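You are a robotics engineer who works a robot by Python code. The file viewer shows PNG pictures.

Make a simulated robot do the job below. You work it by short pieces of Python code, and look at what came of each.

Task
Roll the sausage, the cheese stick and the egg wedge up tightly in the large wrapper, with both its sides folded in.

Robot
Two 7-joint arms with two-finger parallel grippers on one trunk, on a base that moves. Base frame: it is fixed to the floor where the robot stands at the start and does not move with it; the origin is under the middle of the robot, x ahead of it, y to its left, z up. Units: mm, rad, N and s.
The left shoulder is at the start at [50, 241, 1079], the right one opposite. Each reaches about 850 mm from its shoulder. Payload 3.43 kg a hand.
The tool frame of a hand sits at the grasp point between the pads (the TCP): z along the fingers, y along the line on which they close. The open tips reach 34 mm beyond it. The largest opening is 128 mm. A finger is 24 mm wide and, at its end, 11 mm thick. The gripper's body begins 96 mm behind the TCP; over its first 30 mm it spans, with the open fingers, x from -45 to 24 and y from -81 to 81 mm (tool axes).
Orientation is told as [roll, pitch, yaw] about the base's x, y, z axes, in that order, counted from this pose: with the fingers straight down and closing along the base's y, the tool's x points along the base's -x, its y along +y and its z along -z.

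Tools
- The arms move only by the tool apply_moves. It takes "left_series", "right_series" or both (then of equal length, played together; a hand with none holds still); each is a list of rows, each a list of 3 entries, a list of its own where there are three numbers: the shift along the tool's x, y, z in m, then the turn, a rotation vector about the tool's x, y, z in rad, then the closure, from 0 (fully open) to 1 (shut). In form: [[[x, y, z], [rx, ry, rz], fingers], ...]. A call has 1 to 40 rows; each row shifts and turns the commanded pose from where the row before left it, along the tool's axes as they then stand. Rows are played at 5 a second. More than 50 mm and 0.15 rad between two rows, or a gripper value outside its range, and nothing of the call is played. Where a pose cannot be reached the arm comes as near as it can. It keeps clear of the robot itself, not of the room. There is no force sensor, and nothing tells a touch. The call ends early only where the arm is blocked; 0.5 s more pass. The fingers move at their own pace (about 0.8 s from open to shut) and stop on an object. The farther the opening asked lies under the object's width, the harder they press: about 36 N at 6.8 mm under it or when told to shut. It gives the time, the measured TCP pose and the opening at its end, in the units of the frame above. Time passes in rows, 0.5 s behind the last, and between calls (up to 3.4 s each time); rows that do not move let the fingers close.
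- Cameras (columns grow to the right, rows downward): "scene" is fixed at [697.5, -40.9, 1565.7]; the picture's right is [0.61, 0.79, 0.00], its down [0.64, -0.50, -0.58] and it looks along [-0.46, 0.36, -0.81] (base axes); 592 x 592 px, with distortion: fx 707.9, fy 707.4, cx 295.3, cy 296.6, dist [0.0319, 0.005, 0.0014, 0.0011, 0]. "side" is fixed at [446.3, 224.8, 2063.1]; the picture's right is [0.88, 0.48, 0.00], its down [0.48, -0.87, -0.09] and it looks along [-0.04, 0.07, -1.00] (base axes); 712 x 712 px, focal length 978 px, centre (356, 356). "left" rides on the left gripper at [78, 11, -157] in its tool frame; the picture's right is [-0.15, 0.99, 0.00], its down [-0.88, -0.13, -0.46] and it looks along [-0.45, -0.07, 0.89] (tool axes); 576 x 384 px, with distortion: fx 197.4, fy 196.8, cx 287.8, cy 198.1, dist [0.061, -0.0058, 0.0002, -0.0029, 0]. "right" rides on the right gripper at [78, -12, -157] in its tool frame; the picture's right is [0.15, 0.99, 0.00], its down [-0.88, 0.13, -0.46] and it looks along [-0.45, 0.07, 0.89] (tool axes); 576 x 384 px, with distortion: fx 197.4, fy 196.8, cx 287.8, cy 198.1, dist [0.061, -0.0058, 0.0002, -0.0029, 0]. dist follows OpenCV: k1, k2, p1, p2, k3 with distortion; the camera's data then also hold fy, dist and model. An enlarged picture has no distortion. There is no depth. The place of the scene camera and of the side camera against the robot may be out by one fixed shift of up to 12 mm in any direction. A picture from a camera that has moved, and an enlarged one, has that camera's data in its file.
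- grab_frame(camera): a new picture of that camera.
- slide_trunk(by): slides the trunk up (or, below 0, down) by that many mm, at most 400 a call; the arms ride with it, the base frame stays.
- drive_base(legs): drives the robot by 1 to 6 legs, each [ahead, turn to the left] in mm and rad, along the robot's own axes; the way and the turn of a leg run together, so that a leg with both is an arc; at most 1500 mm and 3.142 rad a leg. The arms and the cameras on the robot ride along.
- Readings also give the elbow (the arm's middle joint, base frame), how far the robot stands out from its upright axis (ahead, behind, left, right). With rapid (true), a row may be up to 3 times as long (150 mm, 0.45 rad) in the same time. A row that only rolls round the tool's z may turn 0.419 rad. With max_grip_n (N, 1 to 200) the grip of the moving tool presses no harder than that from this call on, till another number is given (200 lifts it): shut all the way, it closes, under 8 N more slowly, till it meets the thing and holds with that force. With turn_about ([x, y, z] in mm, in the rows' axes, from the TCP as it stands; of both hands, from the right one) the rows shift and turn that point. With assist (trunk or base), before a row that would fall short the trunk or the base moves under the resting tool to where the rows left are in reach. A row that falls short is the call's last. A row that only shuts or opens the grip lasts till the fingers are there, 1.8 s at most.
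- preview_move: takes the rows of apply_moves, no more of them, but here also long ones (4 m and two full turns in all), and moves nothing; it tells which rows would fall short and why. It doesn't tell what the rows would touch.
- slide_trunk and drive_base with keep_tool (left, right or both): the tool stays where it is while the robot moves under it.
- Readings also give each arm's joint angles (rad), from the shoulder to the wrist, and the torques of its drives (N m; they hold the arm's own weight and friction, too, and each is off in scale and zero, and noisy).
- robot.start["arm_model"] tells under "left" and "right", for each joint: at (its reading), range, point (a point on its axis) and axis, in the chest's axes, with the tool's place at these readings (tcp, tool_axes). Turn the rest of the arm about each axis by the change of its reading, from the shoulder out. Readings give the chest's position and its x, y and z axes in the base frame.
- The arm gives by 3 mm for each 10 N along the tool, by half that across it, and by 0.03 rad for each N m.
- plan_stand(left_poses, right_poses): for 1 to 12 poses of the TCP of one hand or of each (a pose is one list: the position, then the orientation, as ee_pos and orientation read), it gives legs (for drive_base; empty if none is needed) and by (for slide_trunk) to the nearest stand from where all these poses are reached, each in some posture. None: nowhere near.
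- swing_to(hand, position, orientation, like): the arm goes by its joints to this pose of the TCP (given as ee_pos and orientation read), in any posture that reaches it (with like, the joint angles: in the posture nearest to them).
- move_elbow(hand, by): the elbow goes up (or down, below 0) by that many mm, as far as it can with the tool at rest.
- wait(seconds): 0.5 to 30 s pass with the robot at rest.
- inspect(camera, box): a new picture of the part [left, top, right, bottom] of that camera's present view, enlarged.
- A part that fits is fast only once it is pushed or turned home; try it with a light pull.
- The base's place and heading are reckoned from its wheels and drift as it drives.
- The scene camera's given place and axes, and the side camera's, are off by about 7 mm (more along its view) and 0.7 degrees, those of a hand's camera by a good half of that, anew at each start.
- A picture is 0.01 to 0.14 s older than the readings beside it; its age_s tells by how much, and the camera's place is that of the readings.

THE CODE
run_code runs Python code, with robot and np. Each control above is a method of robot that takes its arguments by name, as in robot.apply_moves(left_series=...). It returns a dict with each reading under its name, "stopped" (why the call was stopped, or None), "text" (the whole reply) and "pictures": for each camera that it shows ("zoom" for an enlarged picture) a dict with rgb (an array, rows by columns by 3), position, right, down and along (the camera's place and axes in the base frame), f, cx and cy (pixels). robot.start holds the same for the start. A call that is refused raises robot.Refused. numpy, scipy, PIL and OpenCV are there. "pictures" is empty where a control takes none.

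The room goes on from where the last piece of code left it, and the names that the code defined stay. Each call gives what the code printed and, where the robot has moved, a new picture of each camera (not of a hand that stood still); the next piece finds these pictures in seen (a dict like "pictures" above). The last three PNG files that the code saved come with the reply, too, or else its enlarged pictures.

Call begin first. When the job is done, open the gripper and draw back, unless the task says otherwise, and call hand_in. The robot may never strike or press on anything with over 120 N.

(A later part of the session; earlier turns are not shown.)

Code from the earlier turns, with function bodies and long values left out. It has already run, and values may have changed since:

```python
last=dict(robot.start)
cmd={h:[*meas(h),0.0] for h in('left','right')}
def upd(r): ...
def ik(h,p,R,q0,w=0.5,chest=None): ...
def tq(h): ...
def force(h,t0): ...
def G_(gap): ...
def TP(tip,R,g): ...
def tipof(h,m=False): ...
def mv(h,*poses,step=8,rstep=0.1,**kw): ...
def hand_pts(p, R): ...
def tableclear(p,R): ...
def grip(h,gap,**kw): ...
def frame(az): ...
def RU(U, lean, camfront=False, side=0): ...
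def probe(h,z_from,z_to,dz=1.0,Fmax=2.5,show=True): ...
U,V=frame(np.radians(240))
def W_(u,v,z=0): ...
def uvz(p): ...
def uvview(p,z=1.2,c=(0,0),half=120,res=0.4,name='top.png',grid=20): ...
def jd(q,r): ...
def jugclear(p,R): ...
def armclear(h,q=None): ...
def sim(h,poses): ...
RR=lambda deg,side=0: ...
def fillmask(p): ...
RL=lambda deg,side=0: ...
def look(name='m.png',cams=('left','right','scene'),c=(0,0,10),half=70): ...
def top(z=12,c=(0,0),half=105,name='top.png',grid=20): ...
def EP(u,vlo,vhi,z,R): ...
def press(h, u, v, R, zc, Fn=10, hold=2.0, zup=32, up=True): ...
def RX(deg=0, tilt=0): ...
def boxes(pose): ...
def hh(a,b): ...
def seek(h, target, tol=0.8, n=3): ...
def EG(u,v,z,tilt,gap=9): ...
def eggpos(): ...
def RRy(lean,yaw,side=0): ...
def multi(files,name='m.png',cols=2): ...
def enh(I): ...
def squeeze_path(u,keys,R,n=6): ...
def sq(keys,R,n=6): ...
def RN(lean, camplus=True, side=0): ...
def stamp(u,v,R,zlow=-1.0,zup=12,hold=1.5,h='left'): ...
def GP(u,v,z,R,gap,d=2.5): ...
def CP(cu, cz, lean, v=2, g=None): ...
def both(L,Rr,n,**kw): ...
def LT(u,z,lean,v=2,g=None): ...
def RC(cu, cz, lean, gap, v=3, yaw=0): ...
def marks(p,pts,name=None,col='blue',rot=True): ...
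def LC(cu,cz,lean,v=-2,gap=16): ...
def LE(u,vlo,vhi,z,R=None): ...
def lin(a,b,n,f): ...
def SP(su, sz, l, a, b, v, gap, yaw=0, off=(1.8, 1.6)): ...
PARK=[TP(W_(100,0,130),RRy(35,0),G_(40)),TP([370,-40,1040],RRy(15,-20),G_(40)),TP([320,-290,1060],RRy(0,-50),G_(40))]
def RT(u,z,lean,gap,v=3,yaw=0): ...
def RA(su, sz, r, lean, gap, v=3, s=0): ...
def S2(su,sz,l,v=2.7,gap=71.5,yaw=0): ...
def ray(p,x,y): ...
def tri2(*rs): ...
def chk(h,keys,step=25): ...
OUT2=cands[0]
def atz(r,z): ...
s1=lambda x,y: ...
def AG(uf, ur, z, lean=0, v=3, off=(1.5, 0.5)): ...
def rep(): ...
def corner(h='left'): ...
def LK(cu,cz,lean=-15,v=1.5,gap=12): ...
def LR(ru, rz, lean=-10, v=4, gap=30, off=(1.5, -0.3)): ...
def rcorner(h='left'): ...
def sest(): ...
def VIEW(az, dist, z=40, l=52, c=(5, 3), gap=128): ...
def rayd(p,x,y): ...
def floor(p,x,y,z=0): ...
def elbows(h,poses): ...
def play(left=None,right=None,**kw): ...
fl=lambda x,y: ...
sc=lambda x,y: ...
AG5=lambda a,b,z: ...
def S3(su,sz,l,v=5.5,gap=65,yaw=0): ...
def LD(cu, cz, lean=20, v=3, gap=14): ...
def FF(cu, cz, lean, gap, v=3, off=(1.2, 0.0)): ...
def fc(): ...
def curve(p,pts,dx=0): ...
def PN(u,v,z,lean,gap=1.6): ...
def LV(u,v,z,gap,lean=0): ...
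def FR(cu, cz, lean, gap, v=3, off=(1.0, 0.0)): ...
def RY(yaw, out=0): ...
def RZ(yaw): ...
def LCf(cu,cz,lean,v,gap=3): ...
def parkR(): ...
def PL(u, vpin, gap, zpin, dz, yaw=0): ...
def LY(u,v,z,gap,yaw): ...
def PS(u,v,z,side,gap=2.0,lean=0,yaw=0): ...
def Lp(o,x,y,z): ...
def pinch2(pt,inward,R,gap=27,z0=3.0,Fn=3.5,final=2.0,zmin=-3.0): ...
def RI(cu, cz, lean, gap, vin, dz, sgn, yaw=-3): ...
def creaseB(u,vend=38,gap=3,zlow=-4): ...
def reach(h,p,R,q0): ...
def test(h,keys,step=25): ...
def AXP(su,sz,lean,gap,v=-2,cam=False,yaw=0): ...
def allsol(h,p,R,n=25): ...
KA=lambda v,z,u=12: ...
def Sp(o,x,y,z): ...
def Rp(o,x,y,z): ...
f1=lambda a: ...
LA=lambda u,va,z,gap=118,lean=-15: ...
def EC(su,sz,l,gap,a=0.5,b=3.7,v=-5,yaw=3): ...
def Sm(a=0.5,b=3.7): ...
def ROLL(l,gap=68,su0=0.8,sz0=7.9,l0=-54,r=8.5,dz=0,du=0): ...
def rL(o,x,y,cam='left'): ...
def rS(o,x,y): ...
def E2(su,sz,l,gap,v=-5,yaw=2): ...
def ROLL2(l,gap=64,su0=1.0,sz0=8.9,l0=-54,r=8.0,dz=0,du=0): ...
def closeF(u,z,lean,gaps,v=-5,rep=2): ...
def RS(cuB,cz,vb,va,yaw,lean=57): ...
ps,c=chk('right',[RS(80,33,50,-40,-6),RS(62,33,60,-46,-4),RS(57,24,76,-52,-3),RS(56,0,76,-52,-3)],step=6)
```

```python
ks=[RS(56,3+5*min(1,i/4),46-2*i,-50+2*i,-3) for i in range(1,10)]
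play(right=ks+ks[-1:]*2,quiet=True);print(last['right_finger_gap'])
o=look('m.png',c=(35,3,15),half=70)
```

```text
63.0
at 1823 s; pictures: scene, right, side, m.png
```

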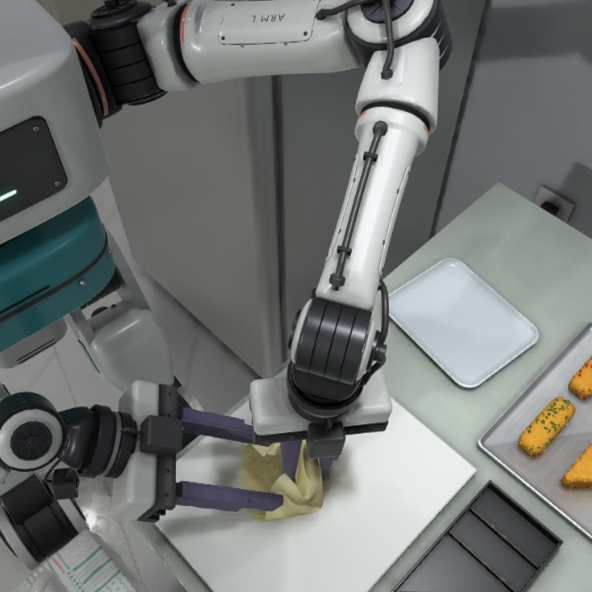

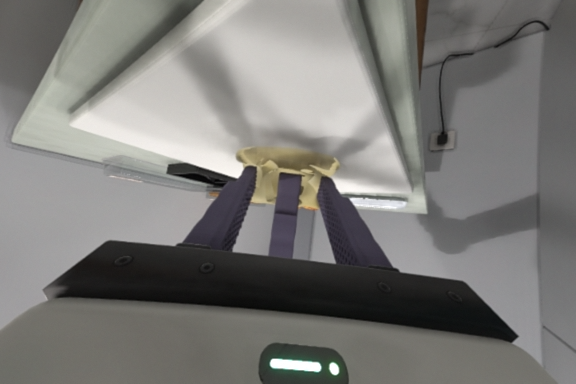

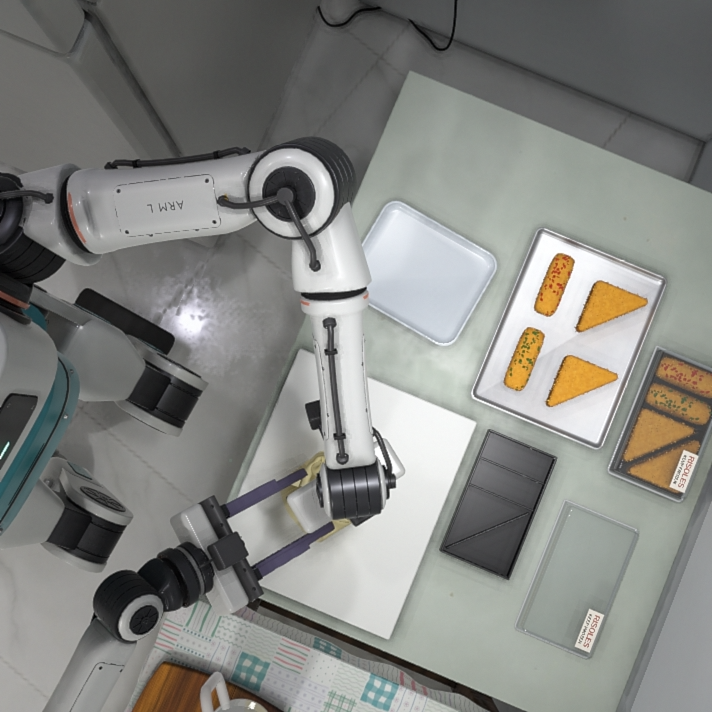

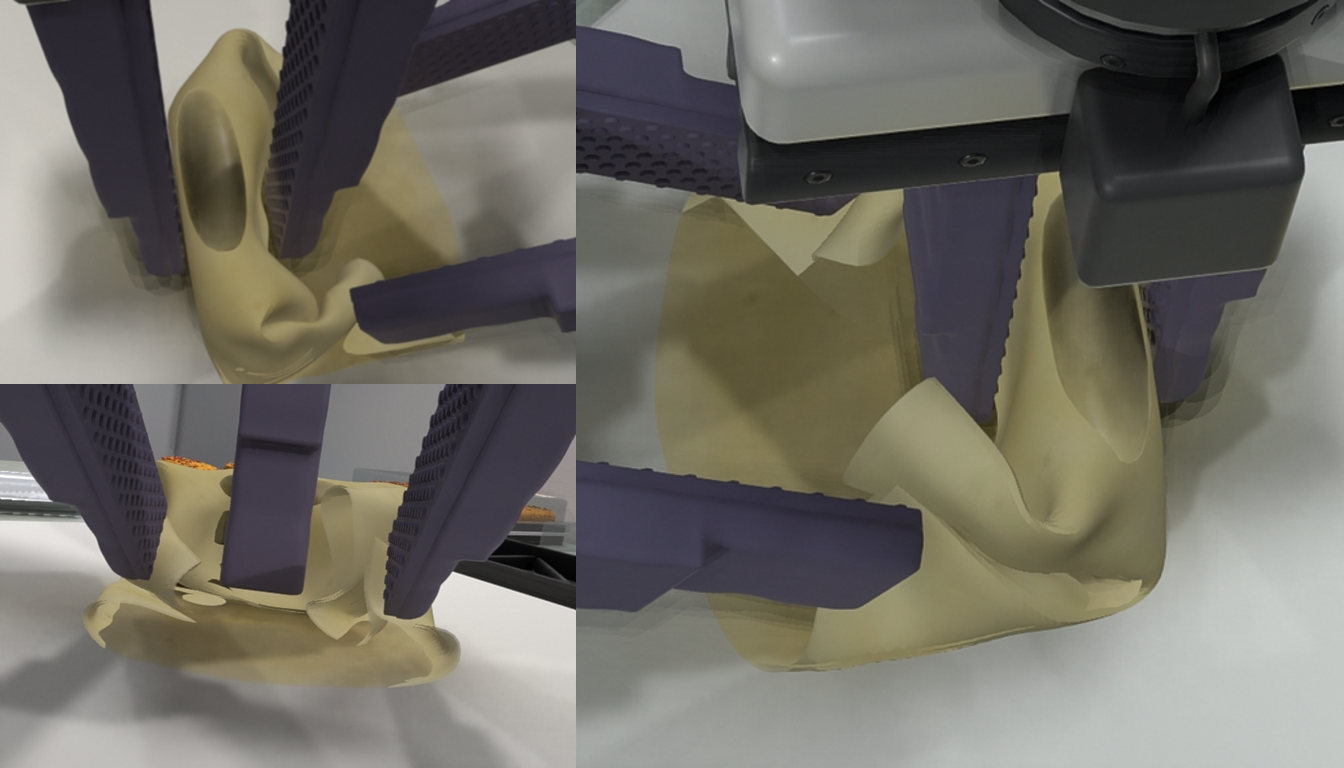

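```python
mv('right',RS(56,4,31,-33,-3),step=2,quiet=True)
t0=tq('right')
for z in(2,0.8,-0.2,-1.2):
    mv('right',RS(56,z,31,-33,-3),step=2,quiet=True);F=force('right',t0);print(z,(uvz(tipof('right',True))-uvz(tipof('right'))).round(1),F.round(1))
    if F[2]<-4.5: break
upd(robot.wait(seconds=4))
o=look('m.png',c=(35,3,15),half=70)
```

```text
2 [ 1.6 -1.5  4.8] [-0.6 -2.1  0.3]
0.8 [ 3.7 -0.5  3.7] [ 0.2  0.4 -0.7]
-0.2 [ 1.4 -0.4  3.5] [ 0.2  0.  -0.5]
-1.2 [ 1.7 -1.8  2.8] [-1.7 -3.  -0.1]
at 1830 s; pictures: scene, right, side, m.png
```

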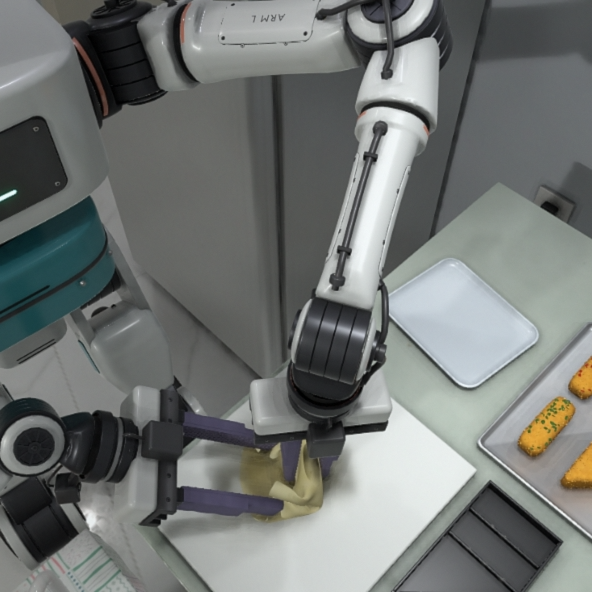

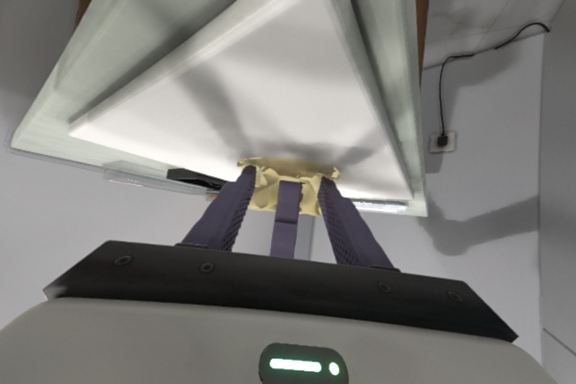

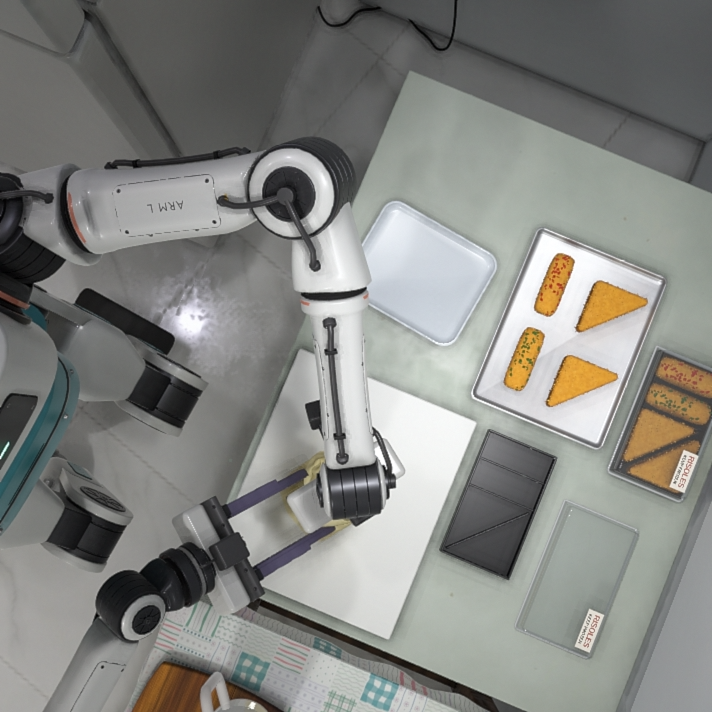

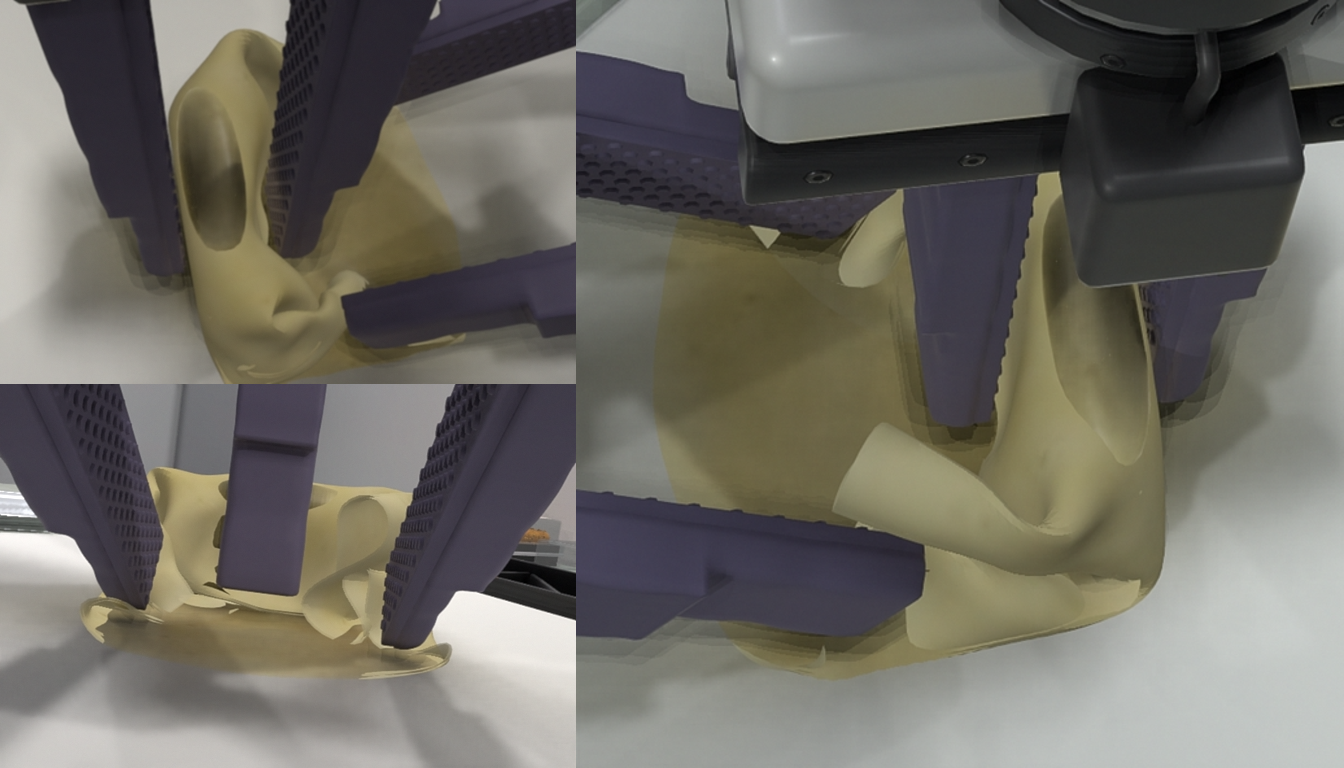

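```python
print('B ear top',tri2(rS(o,885,423),rL(o,362,497,'right')),tri2(rS(o,885,423),rL(o,340,520,'right')))
print('B ear low',[tri2(rS(o,835,510),rL(o,x,y,'right')) for x,y in[(385,520),(335,580),(305,610),(350,572)]])
print('A ear',tri2(rS(o,850,283),rL(o,195,597,'right')),tri2(rS(o,850,283),rL(o,350,272)))
print('B root',tri2(rS(o,1050,528),rL(o,400,495,'right')))
for l in(0,5,10): print(l,round(hh(FF(26.5,6,l,27,-5),RS(52,4,20,-24,-3))))
```

```text
B ear top (array([50.6, 19.4, 42.3]), [1.6, 1.6]) (array([50.2, 15.3, 34.7]), [0.5, 0.5])
B ear low [(array([60.5, 28. , 36.3]), [1.6, 1.6]), (array([60. , 19.1, 17.8]), [3.6, 3.6]), (array([59.7, 13.8,  7.9]), [5.2, 5.2]), (array([60.2, 21.6, 21. ]), [2.3, 2.3])]
A ear (array([ 52.3, -22.4,   8.2]), [0.7, 0.7]) (array([ 51.2, -22.6,   8. ]), [1.2, 1.2])
B root (array([24.3, 37.9, 42.2]), [2.3, 2.3])
0 6
5 0
10 0
at 1830 s; pictures: none, as the robot has not moved
```

```python
mv('right',RS(56,3.5,31,-33,-3),step=2,quiet=True)
ks=[RS(56-0.5*i,3.5,31-2*i,-33+1.2*i,-3) for i in range(1,5)]
print([round(hh(k,tuple(cmd['left']))) for k in ks])
play(right=ks+ks[-1:]*2,quiet=True);print(last['right_finger_gap'])
# let the stack settle: rear pad stays, front pad gives way
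ks=[FR(-0.3,3.8,-5,g,-5,off=(1.2,0)) for g in(30,30,32,32,34,34,36,36,36)]
print(np.round(uvz(FR(-0.3,3.8,-5,27,-5,off=(1.2,0))[0])-uvz(cmd['left'][0]),1),[round(hh(k,tuple(cmd['right']))) for k in ks])
play(left=ks,quiet=True);upd(robot.wait(seconds=1));fc()
o=look('m.png',c=(30,0,15),half=70)
```

```text
[15, 13, 12, 11]
49.8
[0.1 0.  0.2] [11, 11, 11, 11, 11, 11, 11, 11, 11]
lean -4.6 gap 35.6 front [37.2 -3.9  8.6] rear [ 1.7 -3.9  5.7]
at 1837 s; pictures: scene, right, left, side, m.png
```

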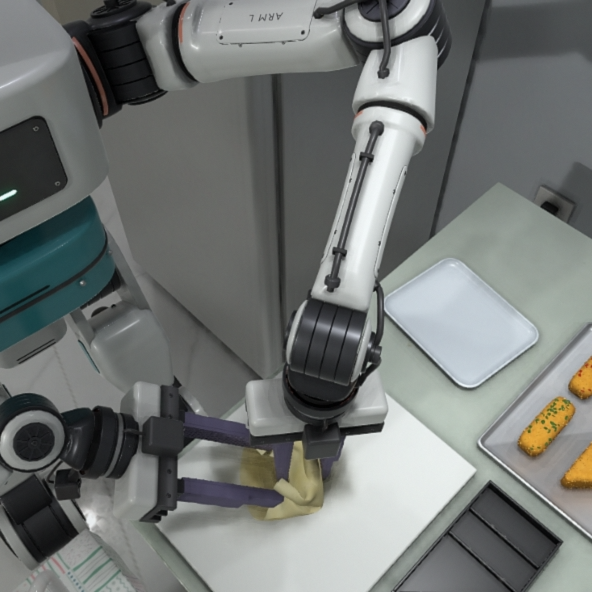

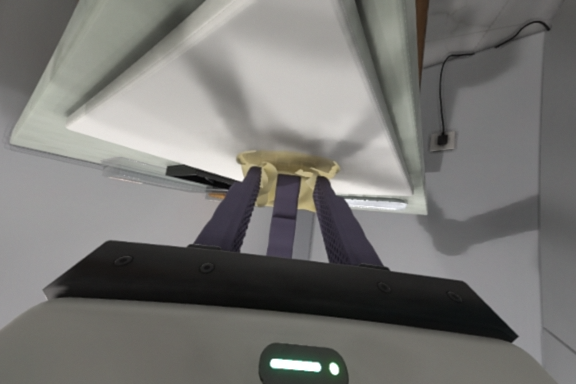

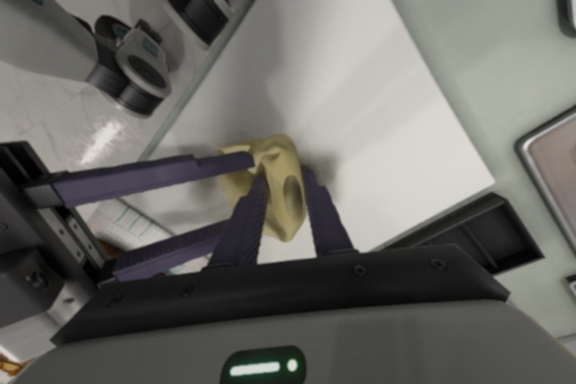

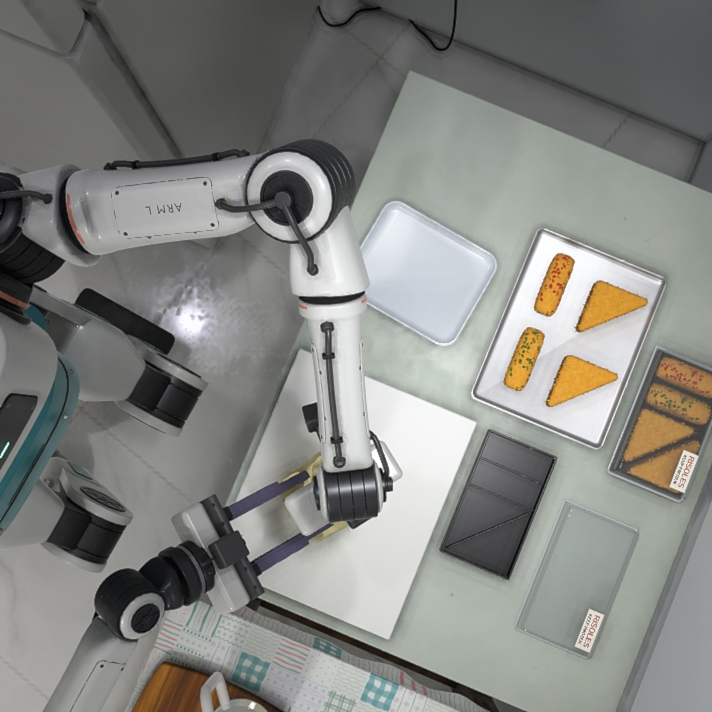

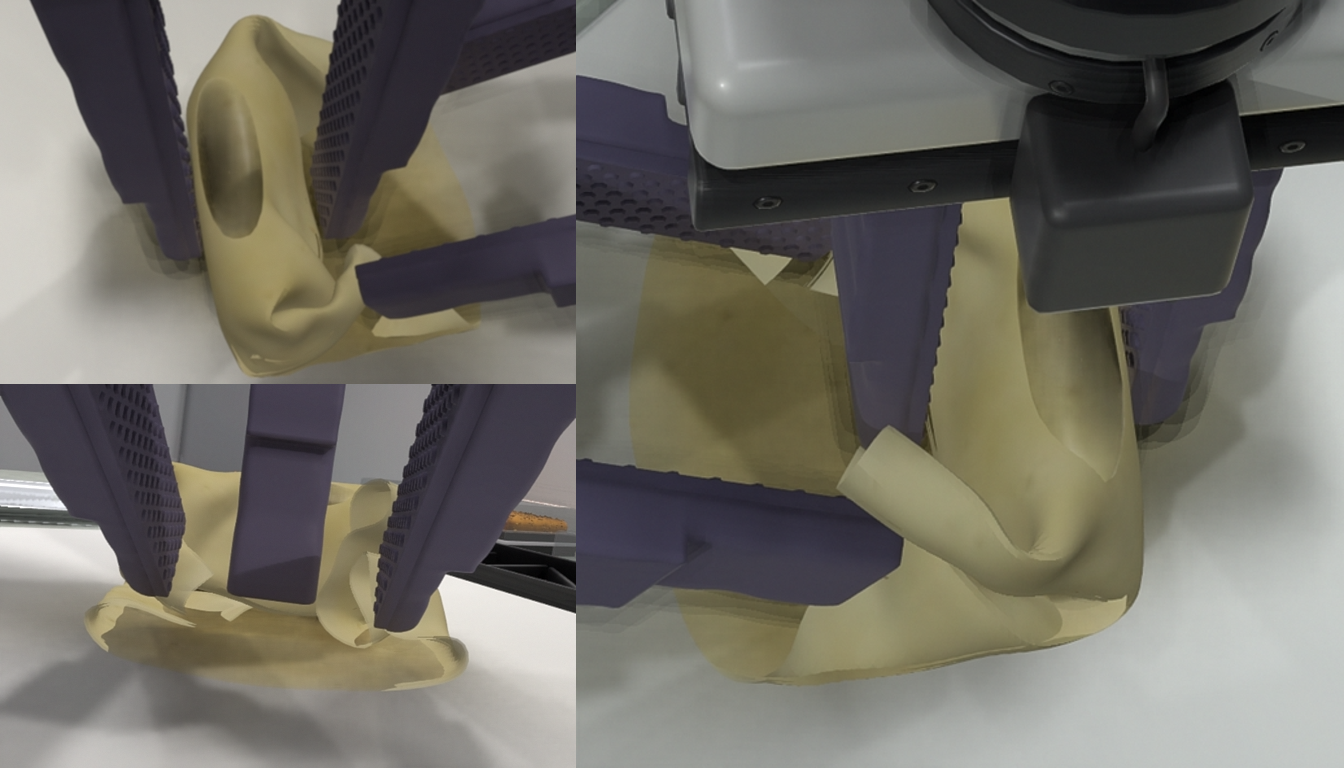

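```python
ks=[FR(-0.3+1.0*i,3.8+1.9*i,-5,36+1.0*i,-5.5,off=(1.2,0)) for i in range(1,10)]
print([round(hh(k,tuple(cmd['right']))) for k in ks])
play(left=[k for k in ks for _ in range(2)],quiet=True);upd(robot.wait(seconds=1));fc()
o=look('m.png',c=(30,0,18),half=70)
```

```text
[10, 10, 10, 11, 11, 10, 8, 6, 5]
lean -4.5 gap 44.8 front [57.1 -5.1 27.9] rear [12.4 -5.1 24.5]
at 1843 s; pictures: scene, right, left, side, m.png
```

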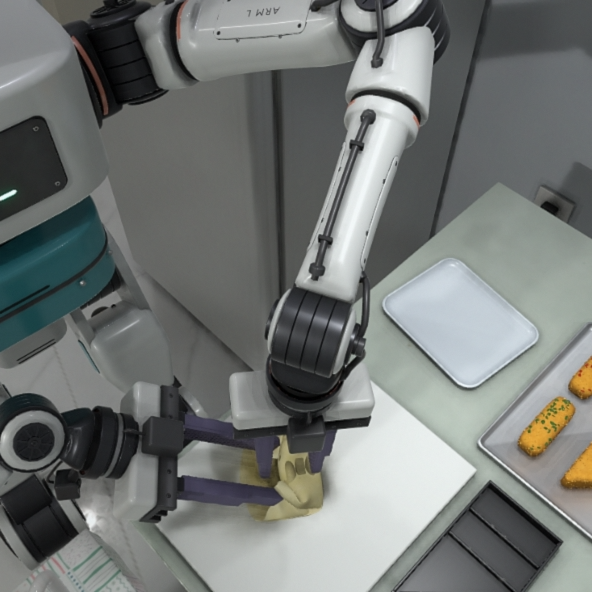

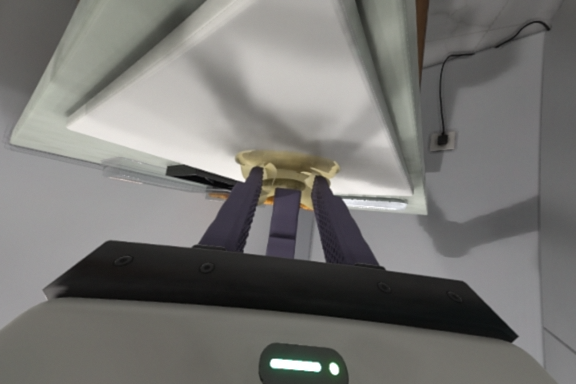

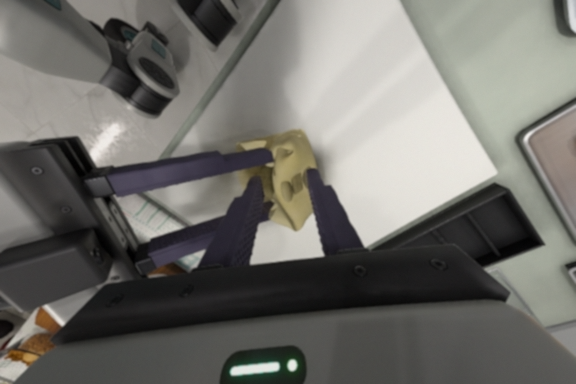

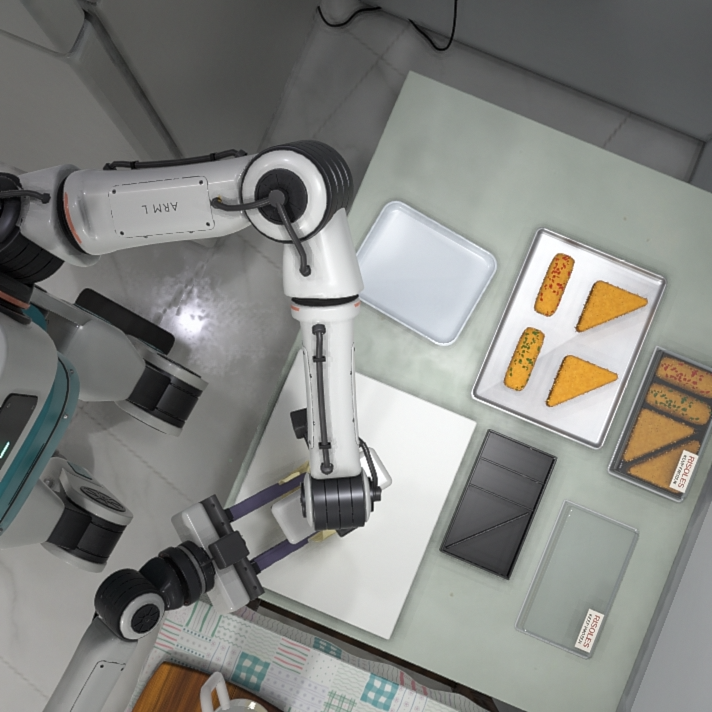

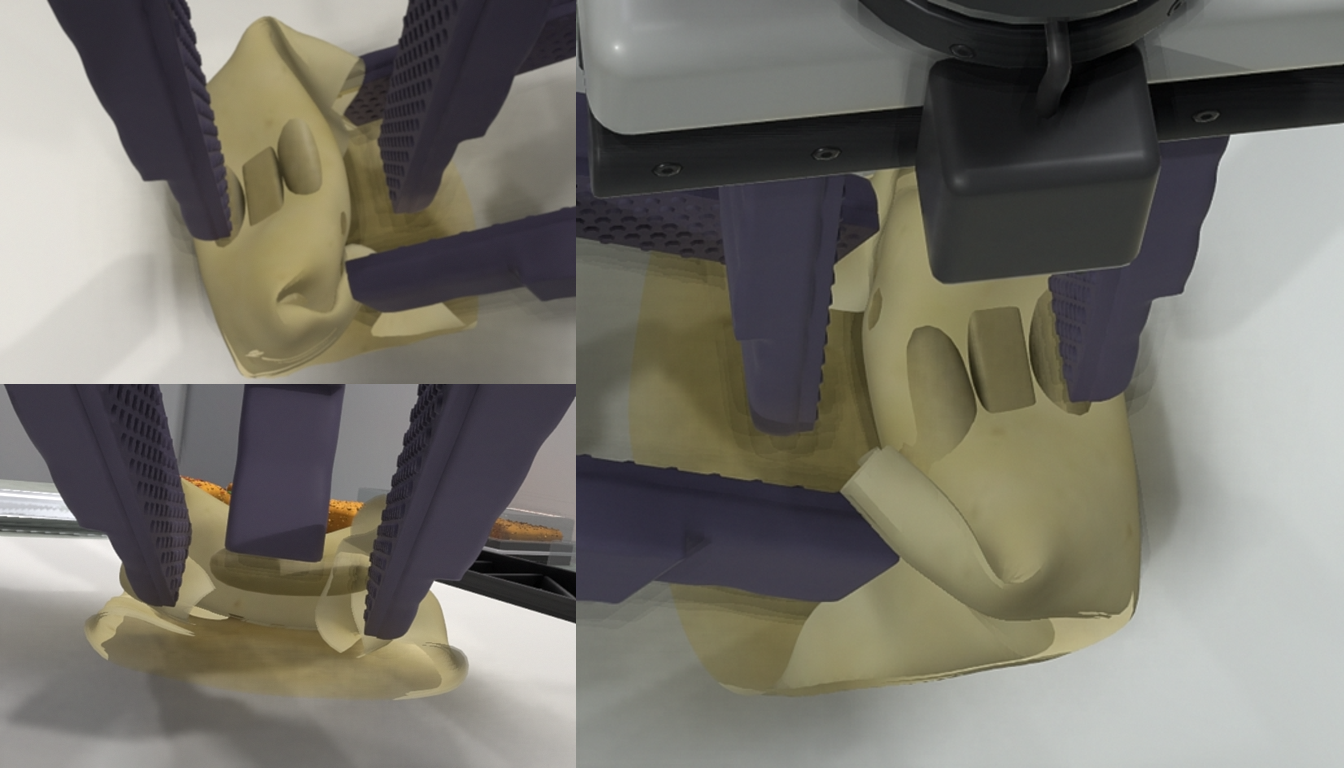

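```python
p,R,g=cmd['left']
mv('left',(p+[0,0,30]-4*U,R,g),step=5,quiet=True)
ps,c=chk('left',[PN(-10,-5,85,-15,60),PS(-60,-3,70,0,110,-40)],step=15);print(c);play(left=ps,quiet=True,max_grip_n=12)
o=look('m.png',c=(30,0,18),half=70)
_=top(z=16,c=(35,0),half=70,name='top.png',grid=10)
```

```text
(275, 28, 176, 136)
at 1850 s; pictures: scene, left, side, m.png, top.png
```

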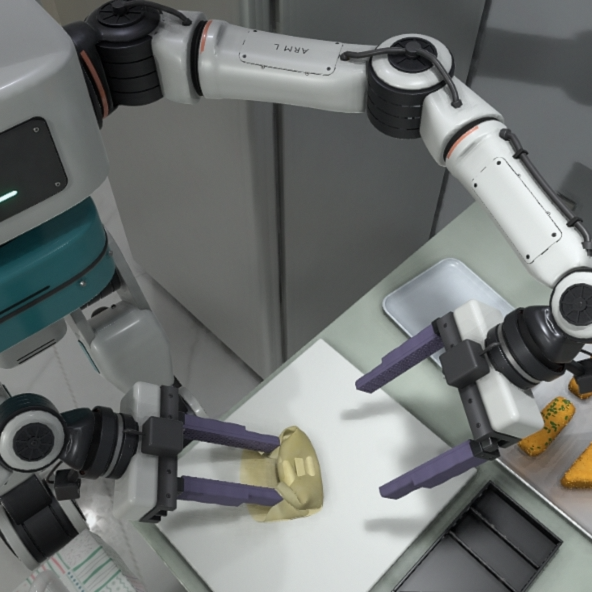

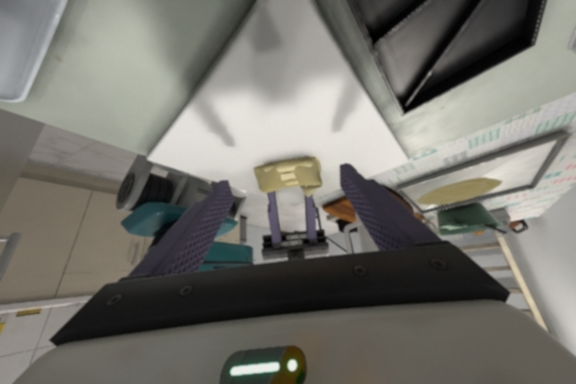

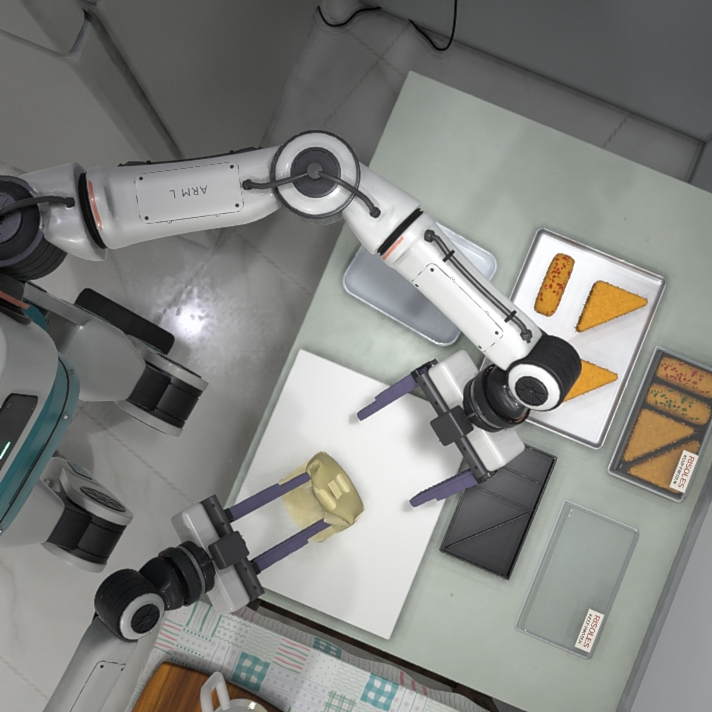

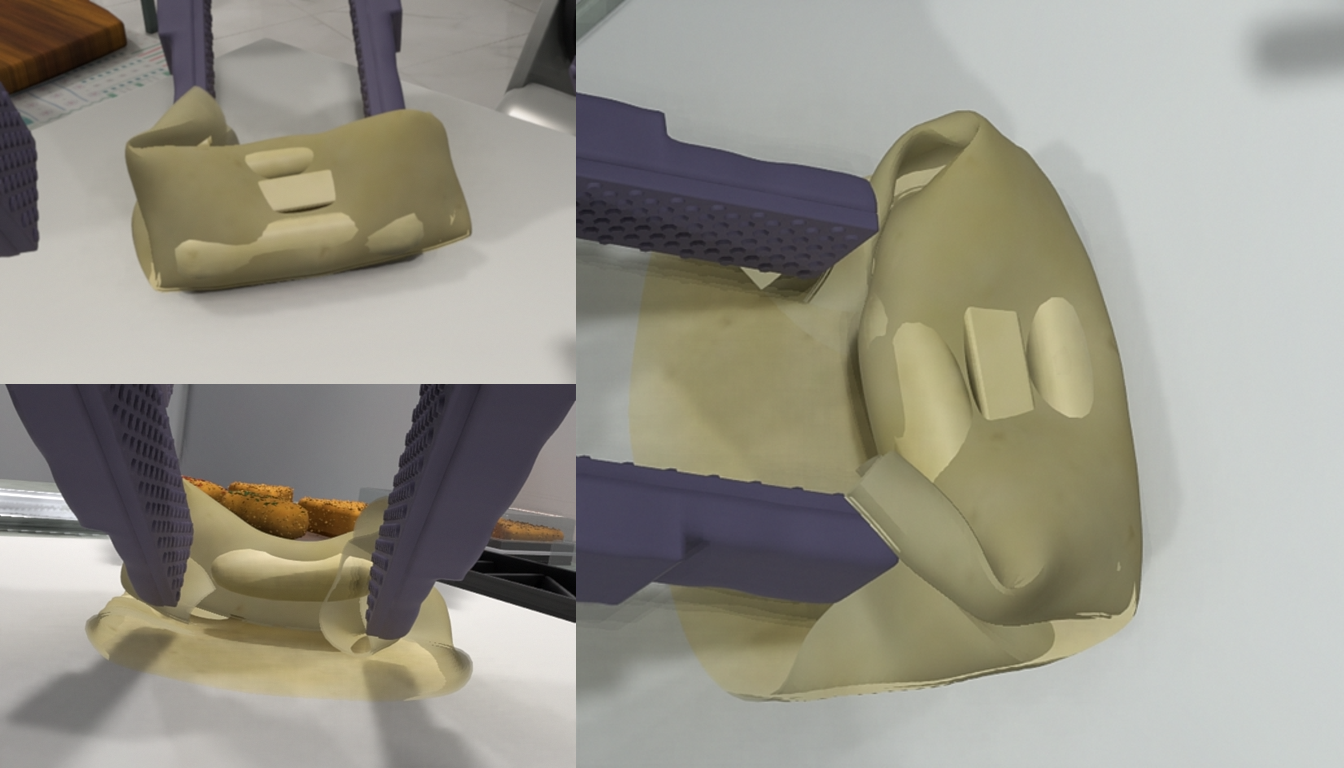

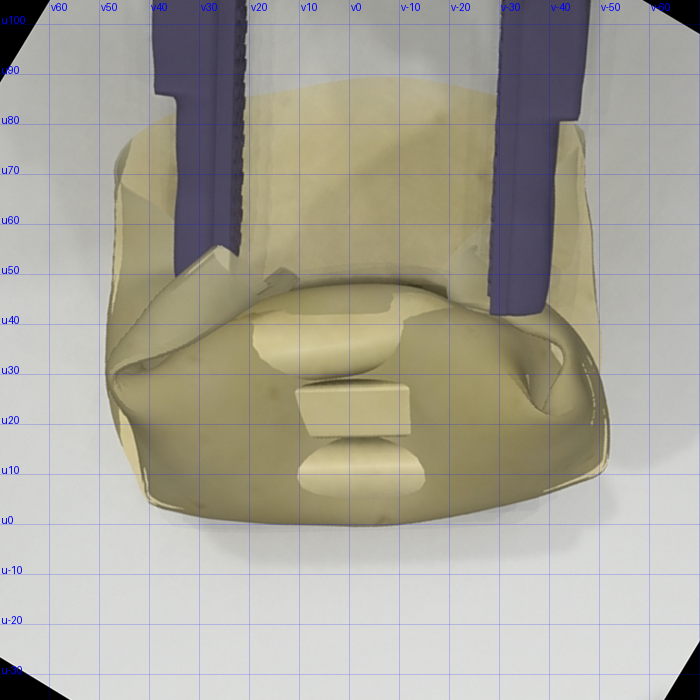

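```python
def atu(r,u):
    o_,d=r;t=(u-uvz(o_)[0])/(d@U);return uvz(o_+t*d).round(1)
print('sausage B end',atu(rL(o,176,255),5),'A end',atu(rL(o,424,224),7))
print('roots',tri2(rL(o,127,150),rS(o,1012,588)),tri2(rL(o,420,112),rS(o,975,113)))
print('Bear',tri2(rL(o,198,88),rS(o,848,492)))
for sh in(0,-20,-35,-50):
    q=np.array([1.84,0.36,-1.96,1.83,1.46,-1.61,-0.62]);out=[]
    for l,u,z in((40,68,38),(58,80,38),(62,82,40),(58,92,24)):
        p,R,g=TP(W_(u+sh,-3,z),RL(l),G_(76));q,e,el=ik('left',p,R,q)
        out.append((l,round(e,1),round(q[5],2),round(armclear('left',q)),round(jugclear(p,R)),round(tableclear(p,R)),round(hh((p,R,g),PARK))))
    print(sh,out)
```

```text
sausage B end [ 5.  33.5 16.5] A end [  7.  -37.2  14.2]
roots (array([27.9, 45. , 39.6]), [0.3, 0.3]) (array([ 21.4, -41.2,  42.9]), [0.6, 0.6])
Bear (array([53.9, 24.5, 44.5]), [1.6, 1.6])
Traceback (most recent call last):
  File "code379", line 11, in <module>
    out.append((l,round(e,1),round(q[5],2),round(armclear('left',q)),round(jugclear(p,R)),round(tableclear(p,R)),round(hh((p,R,g),PARK))))
                                                                                                                       ~~^^^^^^^^^^^^^^
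  File "code79", line 14, in hh
    P=(P@A[1].T+A[0]-B[0])@B[1]
       ~~~~~~~~~~~~~^~~~~
ValueError: setting an array element with a sequence. The requested array has an inhomogeneous shape after 1 dimensions. The detected shape was (3,) + inhomogeneous part.
at 1850 s; pictures: none, as the robot has not moved
```

```python
PK=OUT2[-1]
for sh in(0,-20,-35,-50):
    q=np.array([1.84,0.36,-1.96,1.83,1.46,-1.61,-0.62]);out=[]
    for l,u,z in((40,68,38),(58,80,38),(62,82,40),(58,92,24)):
        p,R,g=TP(W_(u+sh,-3,z),RL(l),G_(76));q,e,el=ik('left',p,R,q)
        out.append((l,round(e,1),float(round(q[5],2)),round(armclear('left',q)),round(jugclear(p,R)),round(tableclear(p,R)),round(hh((p,R,g),PK))))
    print(sh,out)
```

```text
0 [(40, 0.0, -1.78, 77, 32, 91, 129), (58, 0.0, -1.95, 61, 16, 38, 107), (62, 0.0, -1.99, 64, 18, 27, 103), (58, 0.0, -1.94, 65, 16, 24, 104)]
-20 [(40, 0.0, -1.77, 80, 48, 91, 148), (58, 0.0, -1.94, 54, 20, 38, 123), (62, 0.0, -1.98, 56, 18, 27, 120), (58, 0.0, -1.94, 56, 16, 24, 120)]
-35 [(40, 0.0, -1.75, 85, 61, 91, 162), (58, 0.0, -1.93, 51, 29, 38, 135), (62, 0.0, -1.97, 51, 25, 27, 133), (58, 0.0, -1.93, 51, 21, 24, 132)]
-50 [(40, 0.0, -1.74, 90, 75, 91, 176), (58, 0.0, -1.92, 49, 40, 38, 147), (62, 0.0, -1.96, 48, 36, 27, 145), (58, 0.0, -1.92, 48, 31, 24, 145)]
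at 1850 s; pictures: none, as the robot has not moved
```

```python
A2,B2=-13.5,-10.2
def E3(su,sz,l,gap,v=-2,yaw=1): return SP(su,sz,l,A2,B2,v,gap,yaw,off=(-0.5,-2.0))
ps,c=chk('left',[E3(0,50,-50,114),E3(25,24,-54,114),E3(37,14,-54,114)],step=8);print(c)
play(left=ps,quiet=True,max_grip_n=6);Sm(A2,B2)
o=look('m.png',c=(25,0,18),half=75)
```

```text
(403, 22, 245, 29)
lean -53.6 S [38.9 14. ] v -2.6 gap 114.1 low corner [14.9  4.2]
at 1853 s; pictures: scene, left, side, m.png
```

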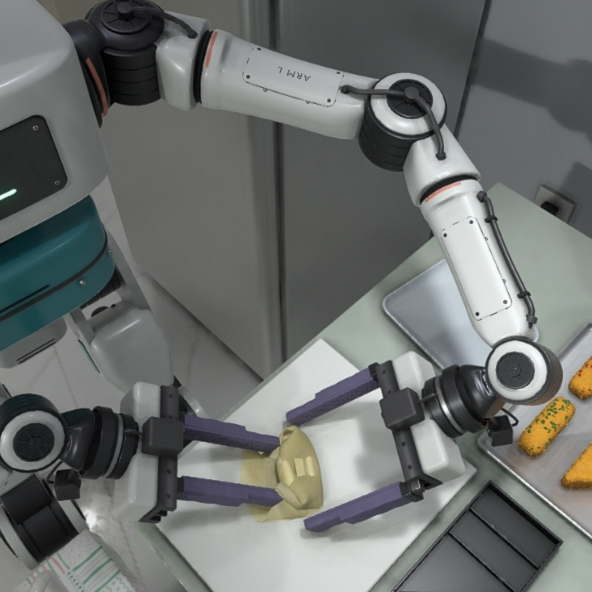

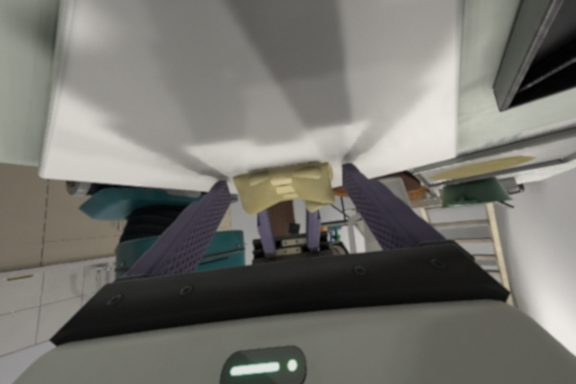

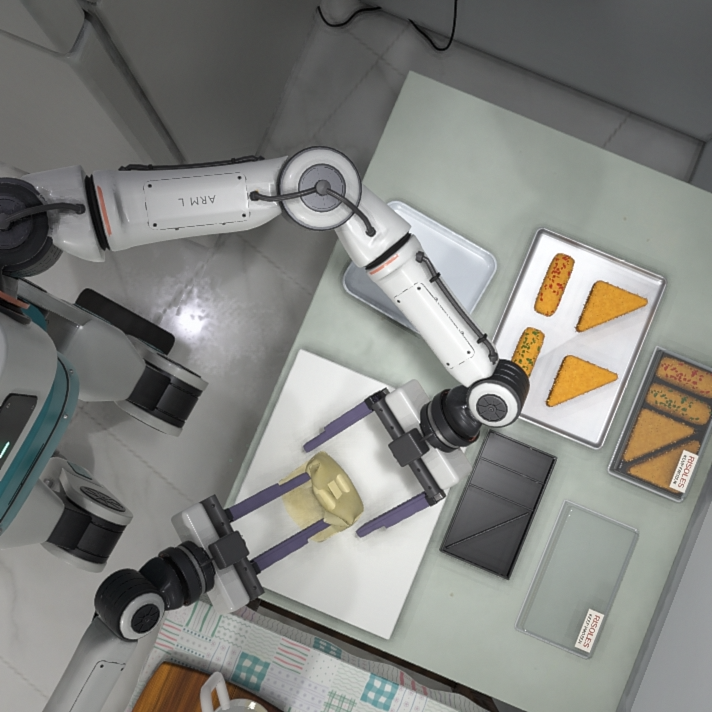

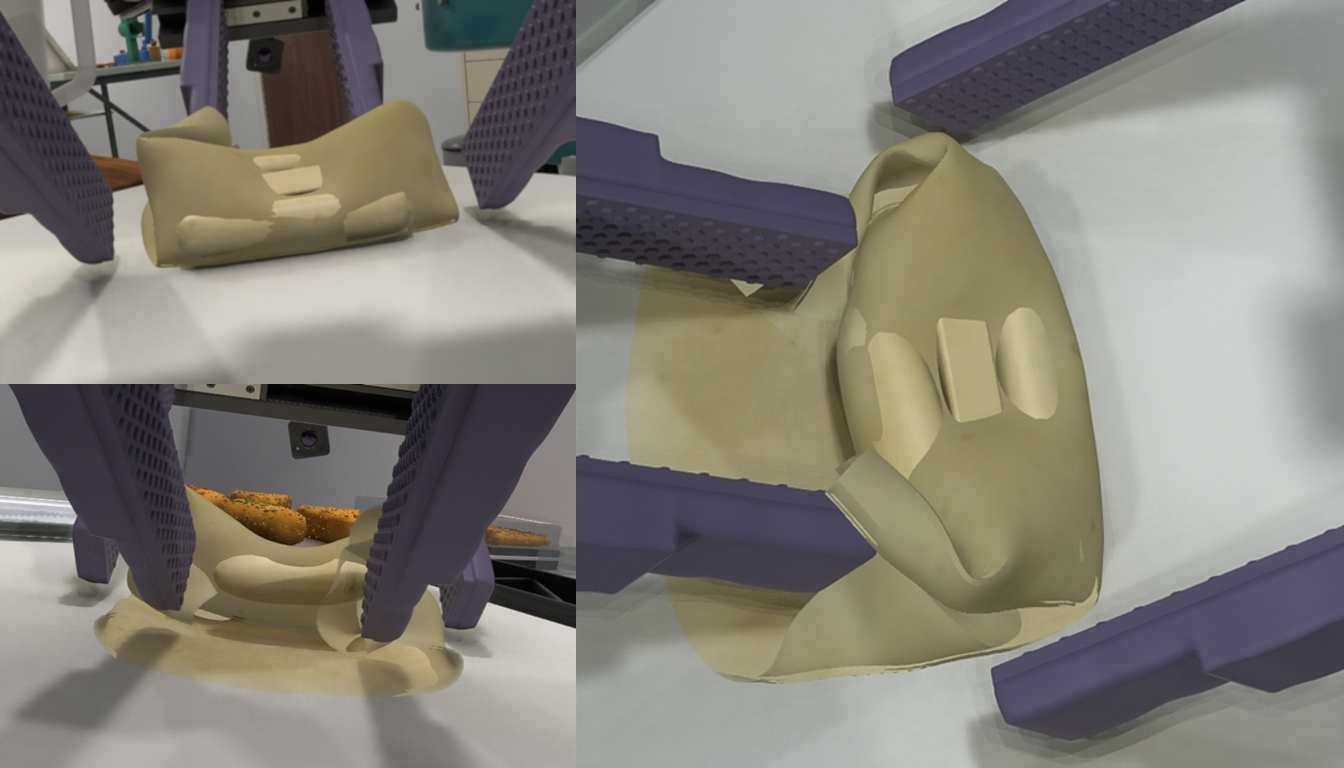

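```python
mv('left',E3(35.5,12.3,-54,114),step=1.5,quiet=True);Sm(A2,B2)
play(left=[E3(35.5,12.3,-54,g) for g in(108,102,97,92,88,84,80,76,72,68,68,68,68,68)],quiet=True);upd(robot.wait(seconds=1));Sm(A2,B2)
o=look('m.png',c=(25,0,20),half=70)
_=top(z=20,c=(35,0),half=70,name='top.png',grid=10)
```

```text
lean -53.6 S [37.6 12.4] v -0.8 gap 114.1 low corner [13.6  2.6]
lean -53.6 S [37.5 12.8] v -1.0 gap 75.1 low corner [13.5  2.9]
at 1861 s; pictures: scene, left, side, m.png, top.png
```

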